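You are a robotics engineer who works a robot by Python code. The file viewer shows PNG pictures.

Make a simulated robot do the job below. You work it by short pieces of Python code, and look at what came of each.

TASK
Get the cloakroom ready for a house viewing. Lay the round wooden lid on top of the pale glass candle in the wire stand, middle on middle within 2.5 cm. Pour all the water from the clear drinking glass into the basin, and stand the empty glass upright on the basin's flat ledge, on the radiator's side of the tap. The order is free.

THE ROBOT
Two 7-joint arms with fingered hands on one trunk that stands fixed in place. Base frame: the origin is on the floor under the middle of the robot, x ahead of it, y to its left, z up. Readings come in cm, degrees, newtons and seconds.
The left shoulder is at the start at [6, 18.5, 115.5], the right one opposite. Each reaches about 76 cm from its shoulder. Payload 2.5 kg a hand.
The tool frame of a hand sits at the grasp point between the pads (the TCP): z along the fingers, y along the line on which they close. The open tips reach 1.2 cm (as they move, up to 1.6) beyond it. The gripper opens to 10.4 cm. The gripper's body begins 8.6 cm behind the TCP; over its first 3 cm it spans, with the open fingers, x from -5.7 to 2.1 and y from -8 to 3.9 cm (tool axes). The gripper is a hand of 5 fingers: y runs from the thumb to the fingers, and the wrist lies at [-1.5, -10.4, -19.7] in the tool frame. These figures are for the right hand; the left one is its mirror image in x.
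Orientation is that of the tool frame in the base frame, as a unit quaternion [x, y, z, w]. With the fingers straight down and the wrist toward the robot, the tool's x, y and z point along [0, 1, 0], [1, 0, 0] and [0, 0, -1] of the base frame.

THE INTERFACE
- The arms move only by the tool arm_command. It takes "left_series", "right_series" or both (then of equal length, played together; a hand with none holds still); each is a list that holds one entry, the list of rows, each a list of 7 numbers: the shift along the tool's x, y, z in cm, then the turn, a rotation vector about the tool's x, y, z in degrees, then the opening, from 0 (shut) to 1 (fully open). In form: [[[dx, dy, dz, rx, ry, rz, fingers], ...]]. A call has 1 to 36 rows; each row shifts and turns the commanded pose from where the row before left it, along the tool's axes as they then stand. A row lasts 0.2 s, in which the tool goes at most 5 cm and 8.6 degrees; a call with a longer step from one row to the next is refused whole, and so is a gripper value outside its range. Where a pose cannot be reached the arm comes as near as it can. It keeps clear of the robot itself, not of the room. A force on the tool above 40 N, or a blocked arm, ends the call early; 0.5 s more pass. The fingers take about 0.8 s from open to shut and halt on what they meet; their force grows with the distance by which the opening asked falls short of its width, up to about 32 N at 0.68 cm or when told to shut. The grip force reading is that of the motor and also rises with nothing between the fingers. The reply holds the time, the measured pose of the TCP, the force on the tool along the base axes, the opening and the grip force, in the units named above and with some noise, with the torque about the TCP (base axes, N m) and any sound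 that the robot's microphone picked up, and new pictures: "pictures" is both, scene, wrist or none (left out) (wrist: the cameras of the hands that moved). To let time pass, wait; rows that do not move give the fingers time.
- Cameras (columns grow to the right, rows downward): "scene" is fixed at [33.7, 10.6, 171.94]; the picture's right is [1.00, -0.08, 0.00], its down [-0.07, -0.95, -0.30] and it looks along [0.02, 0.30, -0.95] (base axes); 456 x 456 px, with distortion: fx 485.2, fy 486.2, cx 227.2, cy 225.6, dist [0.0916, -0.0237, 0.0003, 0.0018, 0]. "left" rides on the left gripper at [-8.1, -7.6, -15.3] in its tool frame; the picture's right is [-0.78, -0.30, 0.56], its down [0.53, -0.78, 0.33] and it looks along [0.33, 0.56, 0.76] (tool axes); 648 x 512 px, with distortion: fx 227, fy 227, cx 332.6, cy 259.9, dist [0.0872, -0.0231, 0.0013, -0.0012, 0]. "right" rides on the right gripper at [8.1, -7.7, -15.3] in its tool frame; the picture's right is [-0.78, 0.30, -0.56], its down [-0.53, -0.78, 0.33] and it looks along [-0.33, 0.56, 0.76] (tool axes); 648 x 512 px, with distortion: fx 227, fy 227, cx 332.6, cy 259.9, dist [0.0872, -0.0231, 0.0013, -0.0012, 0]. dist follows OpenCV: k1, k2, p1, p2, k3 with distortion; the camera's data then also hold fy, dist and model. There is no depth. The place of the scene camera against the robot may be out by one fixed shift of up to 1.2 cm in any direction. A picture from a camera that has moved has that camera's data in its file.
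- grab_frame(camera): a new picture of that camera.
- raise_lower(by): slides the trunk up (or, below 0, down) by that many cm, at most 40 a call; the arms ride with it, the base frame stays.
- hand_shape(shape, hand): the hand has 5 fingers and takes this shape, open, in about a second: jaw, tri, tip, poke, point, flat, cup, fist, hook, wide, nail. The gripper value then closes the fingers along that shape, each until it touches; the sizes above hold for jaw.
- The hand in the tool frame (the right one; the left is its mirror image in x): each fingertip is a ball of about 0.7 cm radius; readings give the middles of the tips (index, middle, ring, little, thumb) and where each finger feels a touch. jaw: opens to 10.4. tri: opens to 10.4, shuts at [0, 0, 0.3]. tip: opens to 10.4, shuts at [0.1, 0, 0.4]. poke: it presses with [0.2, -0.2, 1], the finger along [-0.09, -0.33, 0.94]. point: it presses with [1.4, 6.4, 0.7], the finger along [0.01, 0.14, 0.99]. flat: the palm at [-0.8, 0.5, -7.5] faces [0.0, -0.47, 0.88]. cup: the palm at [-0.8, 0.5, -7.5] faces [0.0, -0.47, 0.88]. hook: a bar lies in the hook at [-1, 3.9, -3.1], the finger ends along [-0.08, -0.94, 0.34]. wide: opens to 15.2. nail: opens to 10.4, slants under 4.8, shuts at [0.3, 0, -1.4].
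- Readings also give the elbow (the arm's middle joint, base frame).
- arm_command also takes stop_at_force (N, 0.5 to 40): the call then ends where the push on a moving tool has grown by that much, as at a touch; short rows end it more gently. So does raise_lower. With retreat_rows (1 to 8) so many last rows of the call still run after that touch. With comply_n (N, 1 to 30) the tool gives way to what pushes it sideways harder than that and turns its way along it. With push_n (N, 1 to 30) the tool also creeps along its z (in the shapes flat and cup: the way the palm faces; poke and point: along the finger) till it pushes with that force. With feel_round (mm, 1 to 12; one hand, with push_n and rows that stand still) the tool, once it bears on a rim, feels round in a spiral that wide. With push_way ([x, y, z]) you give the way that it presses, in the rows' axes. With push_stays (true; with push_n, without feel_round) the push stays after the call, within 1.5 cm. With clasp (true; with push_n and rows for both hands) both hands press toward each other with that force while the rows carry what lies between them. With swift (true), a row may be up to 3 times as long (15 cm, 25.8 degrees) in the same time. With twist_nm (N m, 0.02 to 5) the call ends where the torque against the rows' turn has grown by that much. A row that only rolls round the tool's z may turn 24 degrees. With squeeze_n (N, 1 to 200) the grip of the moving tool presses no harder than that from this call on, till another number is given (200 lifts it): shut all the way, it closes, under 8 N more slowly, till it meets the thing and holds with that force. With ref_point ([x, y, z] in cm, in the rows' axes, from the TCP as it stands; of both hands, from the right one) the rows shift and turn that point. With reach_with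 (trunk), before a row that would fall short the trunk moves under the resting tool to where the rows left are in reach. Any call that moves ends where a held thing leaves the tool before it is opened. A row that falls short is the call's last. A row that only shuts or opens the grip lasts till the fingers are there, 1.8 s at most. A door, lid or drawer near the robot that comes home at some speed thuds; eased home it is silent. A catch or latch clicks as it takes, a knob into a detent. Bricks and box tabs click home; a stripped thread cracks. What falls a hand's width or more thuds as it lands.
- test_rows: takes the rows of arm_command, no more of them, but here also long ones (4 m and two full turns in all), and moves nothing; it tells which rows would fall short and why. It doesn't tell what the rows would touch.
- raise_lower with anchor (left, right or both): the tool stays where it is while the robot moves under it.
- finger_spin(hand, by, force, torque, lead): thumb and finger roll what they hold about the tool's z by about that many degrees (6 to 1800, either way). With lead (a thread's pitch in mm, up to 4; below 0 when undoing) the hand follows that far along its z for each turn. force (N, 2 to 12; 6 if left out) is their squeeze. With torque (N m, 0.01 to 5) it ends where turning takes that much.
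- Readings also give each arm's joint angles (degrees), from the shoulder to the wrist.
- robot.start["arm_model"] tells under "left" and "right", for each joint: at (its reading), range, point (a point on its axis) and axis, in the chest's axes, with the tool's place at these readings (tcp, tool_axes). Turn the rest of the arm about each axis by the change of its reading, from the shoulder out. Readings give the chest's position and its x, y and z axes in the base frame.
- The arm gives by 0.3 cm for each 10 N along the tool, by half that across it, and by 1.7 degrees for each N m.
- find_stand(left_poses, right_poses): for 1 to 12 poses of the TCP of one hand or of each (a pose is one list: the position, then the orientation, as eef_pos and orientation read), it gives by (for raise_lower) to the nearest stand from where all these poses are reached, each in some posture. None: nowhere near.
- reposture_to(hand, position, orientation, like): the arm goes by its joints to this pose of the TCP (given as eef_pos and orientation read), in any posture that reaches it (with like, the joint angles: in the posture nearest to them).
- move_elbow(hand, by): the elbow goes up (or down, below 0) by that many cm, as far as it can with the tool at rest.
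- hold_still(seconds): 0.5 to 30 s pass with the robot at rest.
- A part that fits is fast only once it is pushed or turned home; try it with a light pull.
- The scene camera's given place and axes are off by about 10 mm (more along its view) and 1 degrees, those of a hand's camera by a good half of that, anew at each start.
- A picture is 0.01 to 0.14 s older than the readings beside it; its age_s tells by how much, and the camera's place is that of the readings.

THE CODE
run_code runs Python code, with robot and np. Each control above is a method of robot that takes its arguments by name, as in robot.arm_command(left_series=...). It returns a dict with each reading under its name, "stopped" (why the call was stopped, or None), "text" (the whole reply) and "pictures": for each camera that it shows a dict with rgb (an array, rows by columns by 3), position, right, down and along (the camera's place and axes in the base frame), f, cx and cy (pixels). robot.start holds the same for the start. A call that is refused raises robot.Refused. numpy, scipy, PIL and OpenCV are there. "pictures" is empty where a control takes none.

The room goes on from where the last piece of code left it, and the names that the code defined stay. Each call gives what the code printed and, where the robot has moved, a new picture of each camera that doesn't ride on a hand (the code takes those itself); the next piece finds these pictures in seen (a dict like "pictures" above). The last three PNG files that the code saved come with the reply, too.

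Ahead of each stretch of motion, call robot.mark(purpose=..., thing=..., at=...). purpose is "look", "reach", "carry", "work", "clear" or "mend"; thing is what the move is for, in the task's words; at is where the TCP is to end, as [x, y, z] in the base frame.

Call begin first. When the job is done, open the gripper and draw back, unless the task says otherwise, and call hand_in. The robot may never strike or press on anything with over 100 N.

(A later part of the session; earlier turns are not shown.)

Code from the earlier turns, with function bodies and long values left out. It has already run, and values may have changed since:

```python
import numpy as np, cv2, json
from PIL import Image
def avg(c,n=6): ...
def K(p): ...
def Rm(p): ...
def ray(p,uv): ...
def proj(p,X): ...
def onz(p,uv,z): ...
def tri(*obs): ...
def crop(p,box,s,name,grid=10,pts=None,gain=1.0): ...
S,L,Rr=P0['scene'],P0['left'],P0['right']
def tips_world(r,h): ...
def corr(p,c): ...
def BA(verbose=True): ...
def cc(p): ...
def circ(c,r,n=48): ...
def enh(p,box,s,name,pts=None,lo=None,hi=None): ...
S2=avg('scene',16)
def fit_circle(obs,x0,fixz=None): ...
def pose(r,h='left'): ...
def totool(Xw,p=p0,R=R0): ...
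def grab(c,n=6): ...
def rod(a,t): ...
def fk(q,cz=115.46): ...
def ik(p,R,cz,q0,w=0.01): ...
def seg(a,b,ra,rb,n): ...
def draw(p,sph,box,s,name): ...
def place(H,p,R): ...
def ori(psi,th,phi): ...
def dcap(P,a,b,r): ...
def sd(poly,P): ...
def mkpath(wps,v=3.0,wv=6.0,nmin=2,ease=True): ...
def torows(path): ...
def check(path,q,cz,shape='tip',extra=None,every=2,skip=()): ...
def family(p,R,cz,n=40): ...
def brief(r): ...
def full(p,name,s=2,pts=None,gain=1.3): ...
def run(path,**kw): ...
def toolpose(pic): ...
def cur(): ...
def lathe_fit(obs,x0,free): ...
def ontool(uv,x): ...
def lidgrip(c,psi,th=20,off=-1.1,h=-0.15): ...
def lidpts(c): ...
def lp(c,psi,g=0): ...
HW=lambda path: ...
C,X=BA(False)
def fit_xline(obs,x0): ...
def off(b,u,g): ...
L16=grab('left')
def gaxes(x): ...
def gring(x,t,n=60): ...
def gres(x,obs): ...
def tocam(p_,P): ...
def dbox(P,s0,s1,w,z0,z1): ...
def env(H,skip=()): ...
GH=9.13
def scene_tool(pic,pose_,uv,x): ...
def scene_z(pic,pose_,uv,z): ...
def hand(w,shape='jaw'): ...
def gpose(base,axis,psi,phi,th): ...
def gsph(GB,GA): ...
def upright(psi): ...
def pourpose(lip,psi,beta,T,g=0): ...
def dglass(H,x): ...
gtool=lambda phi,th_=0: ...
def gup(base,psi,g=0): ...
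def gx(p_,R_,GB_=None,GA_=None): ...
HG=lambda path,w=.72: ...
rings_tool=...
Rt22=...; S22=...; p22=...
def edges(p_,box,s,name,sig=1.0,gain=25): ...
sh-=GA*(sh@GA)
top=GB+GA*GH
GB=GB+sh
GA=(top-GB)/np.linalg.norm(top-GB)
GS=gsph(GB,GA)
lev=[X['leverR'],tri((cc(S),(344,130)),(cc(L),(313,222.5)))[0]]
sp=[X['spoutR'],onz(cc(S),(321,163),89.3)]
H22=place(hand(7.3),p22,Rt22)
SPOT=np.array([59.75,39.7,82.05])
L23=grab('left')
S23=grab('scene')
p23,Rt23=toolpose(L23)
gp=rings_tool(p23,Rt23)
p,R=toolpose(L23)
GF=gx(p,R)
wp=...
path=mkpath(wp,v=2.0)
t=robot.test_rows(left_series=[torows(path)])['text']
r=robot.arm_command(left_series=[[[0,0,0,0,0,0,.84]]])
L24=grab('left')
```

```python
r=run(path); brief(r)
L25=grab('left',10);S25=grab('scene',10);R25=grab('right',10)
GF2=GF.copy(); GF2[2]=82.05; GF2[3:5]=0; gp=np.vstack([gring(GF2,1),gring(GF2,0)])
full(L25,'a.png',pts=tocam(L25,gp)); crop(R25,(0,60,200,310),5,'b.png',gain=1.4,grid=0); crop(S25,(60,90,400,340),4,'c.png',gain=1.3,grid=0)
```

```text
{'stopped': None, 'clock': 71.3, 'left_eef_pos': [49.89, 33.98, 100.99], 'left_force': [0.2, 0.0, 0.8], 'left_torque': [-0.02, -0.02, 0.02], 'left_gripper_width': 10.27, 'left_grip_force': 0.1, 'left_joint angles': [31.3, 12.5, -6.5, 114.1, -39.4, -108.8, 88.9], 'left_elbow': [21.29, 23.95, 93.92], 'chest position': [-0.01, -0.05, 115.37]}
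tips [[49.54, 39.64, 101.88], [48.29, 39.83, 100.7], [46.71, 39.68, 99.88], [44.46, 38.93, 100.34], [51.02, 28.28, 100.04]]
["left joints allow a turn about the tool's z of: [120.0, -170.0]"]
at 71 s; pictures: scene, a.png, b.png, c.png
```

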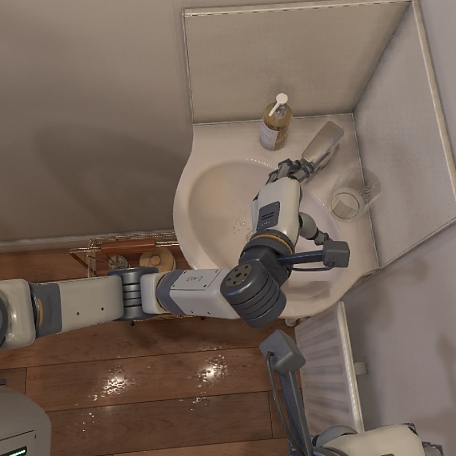

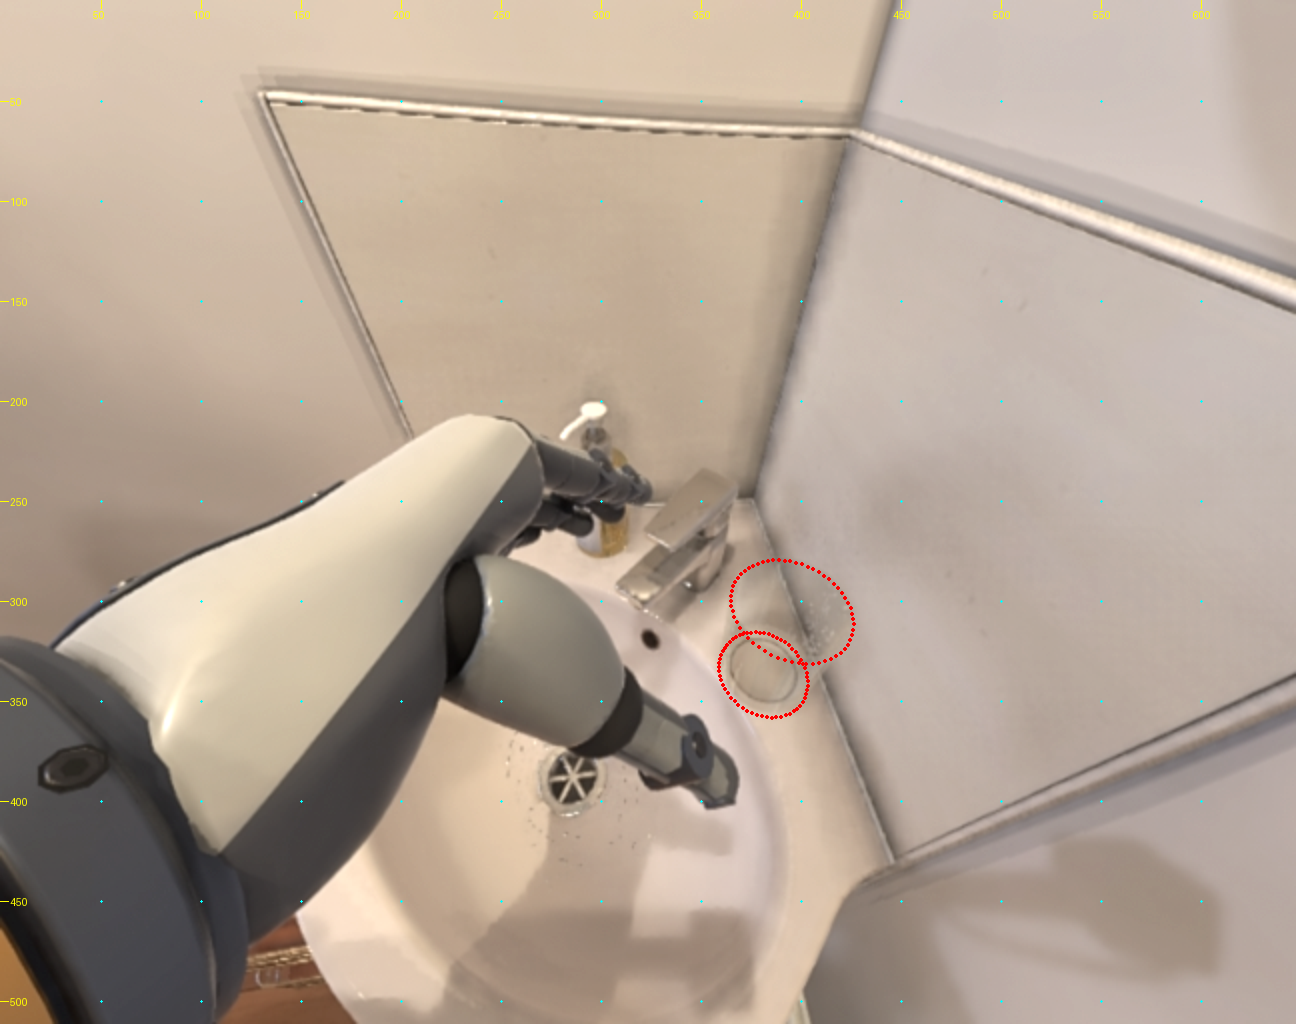

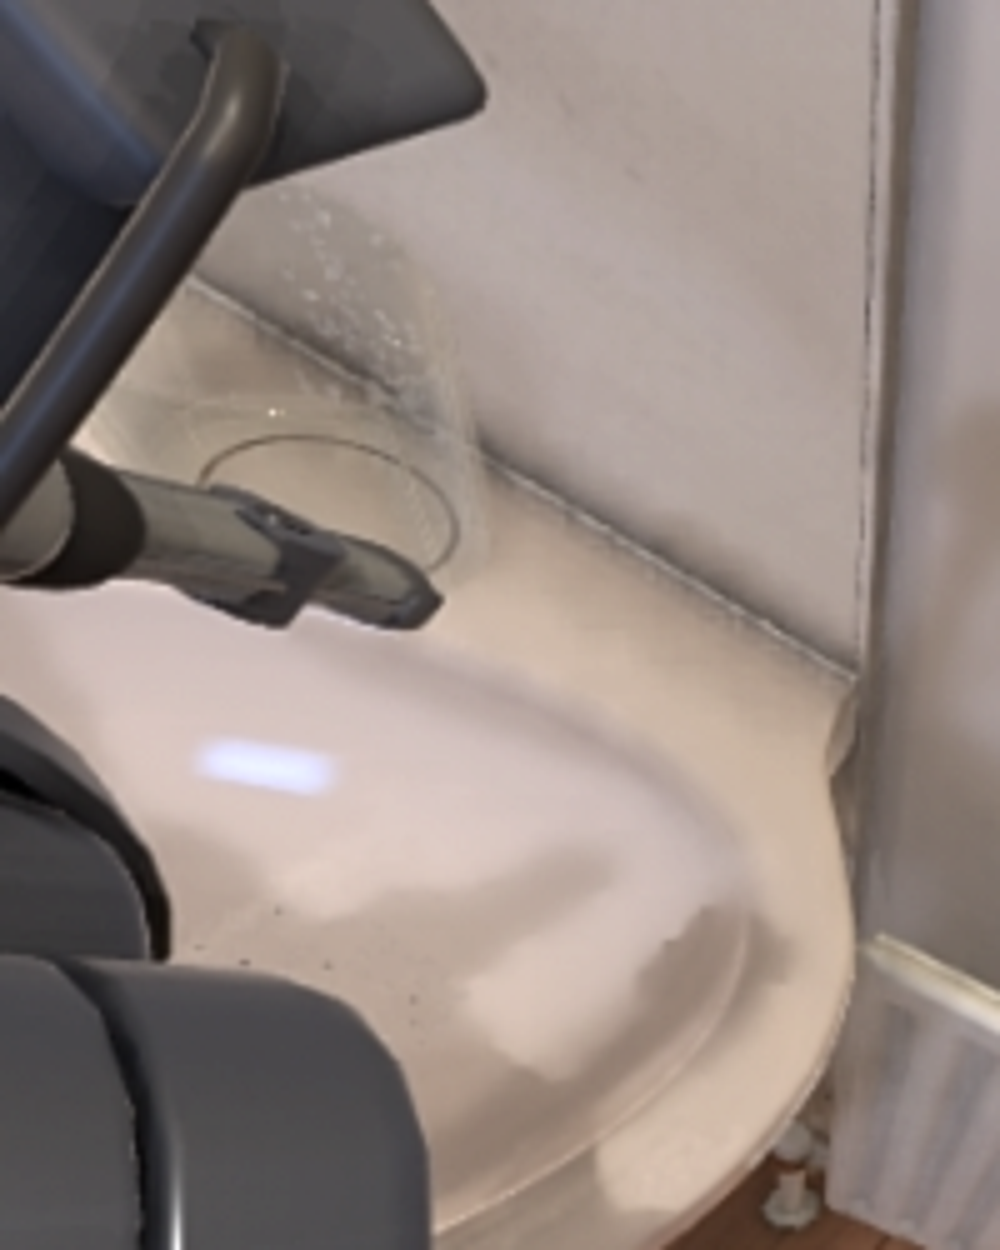

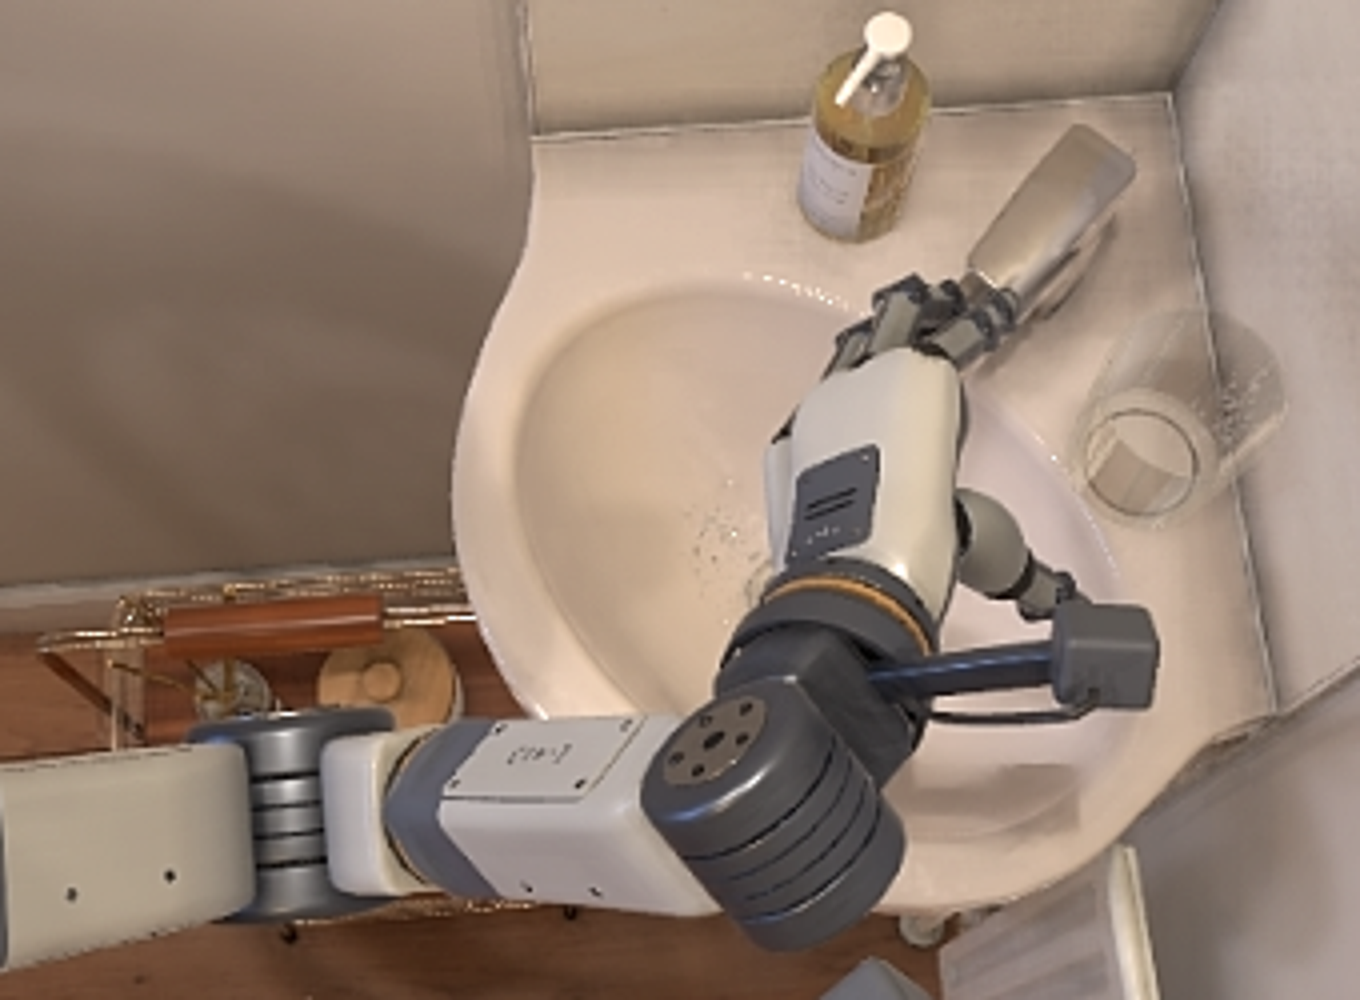

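```python
k=tri((cc(S25),(154.9,260.5)),(cc(L16),(340,260.5))); print('knob',k,'offset from candle axis',np.hypot(*(k[0][:2]-[21.65,36.55])).round(2))
d=np.abs(S25['rgb'].astype(float)/S25['rgb'][20:80,200:340].mean()-S2['rgb'].astype(float)/S2['rgb'][20:80,200:340].mean()).mean(2)
Image.fromarray(np.clip(d*400,0,255).astype(np.uint8)).resize((1140,1140),Image.BICUBIC).save('a.png')
```

```text
knob (array([21.61, 35.86, 65.11]), [0.07, 0.07]) offset from candle axis 0.69
at 71 s; pictures: a.png
```

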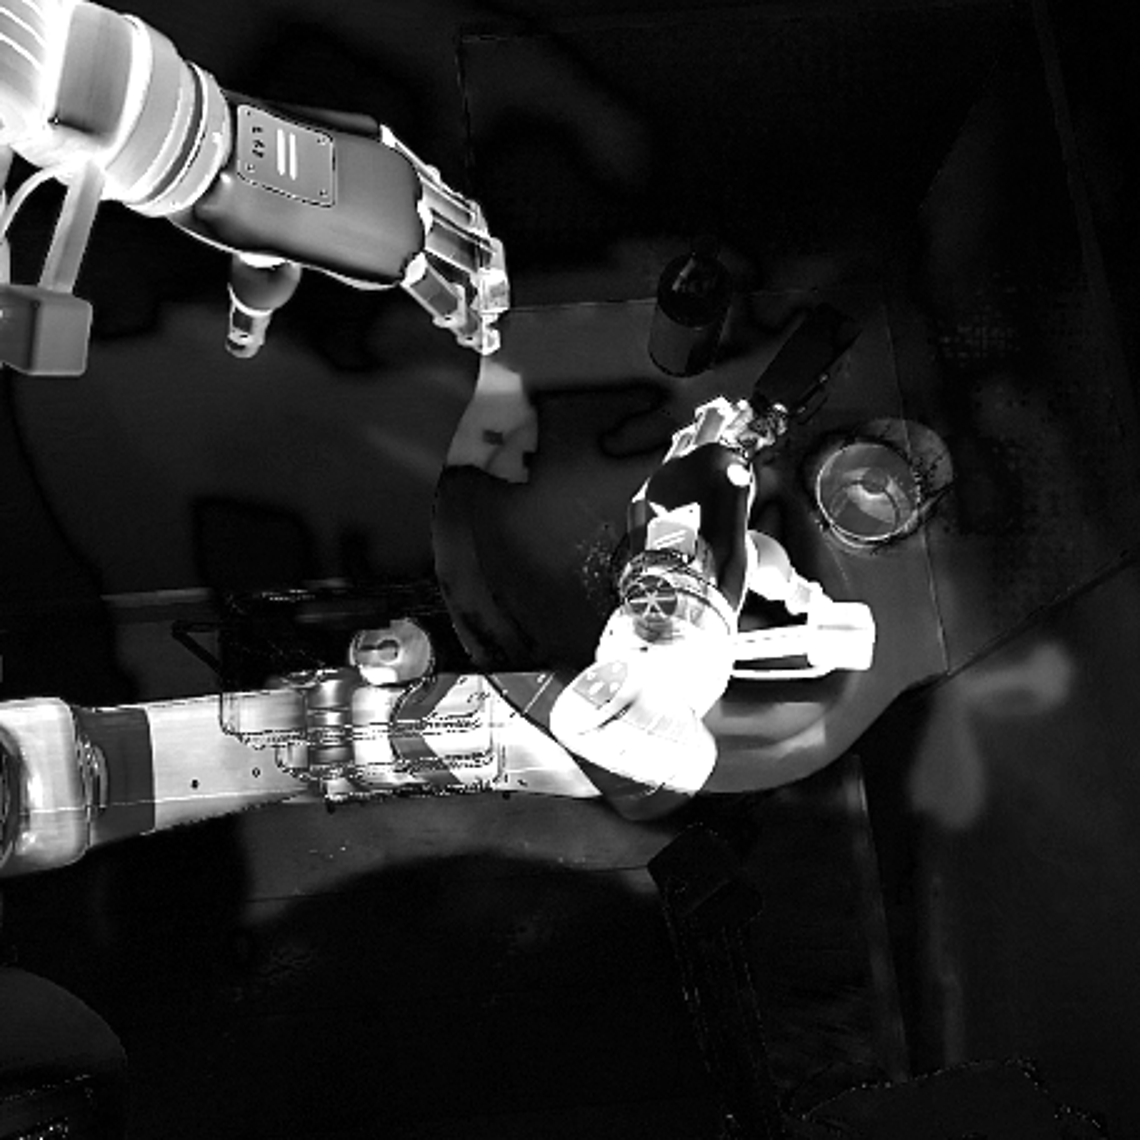

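Request:
hand_in()

```text
Handed in.
```

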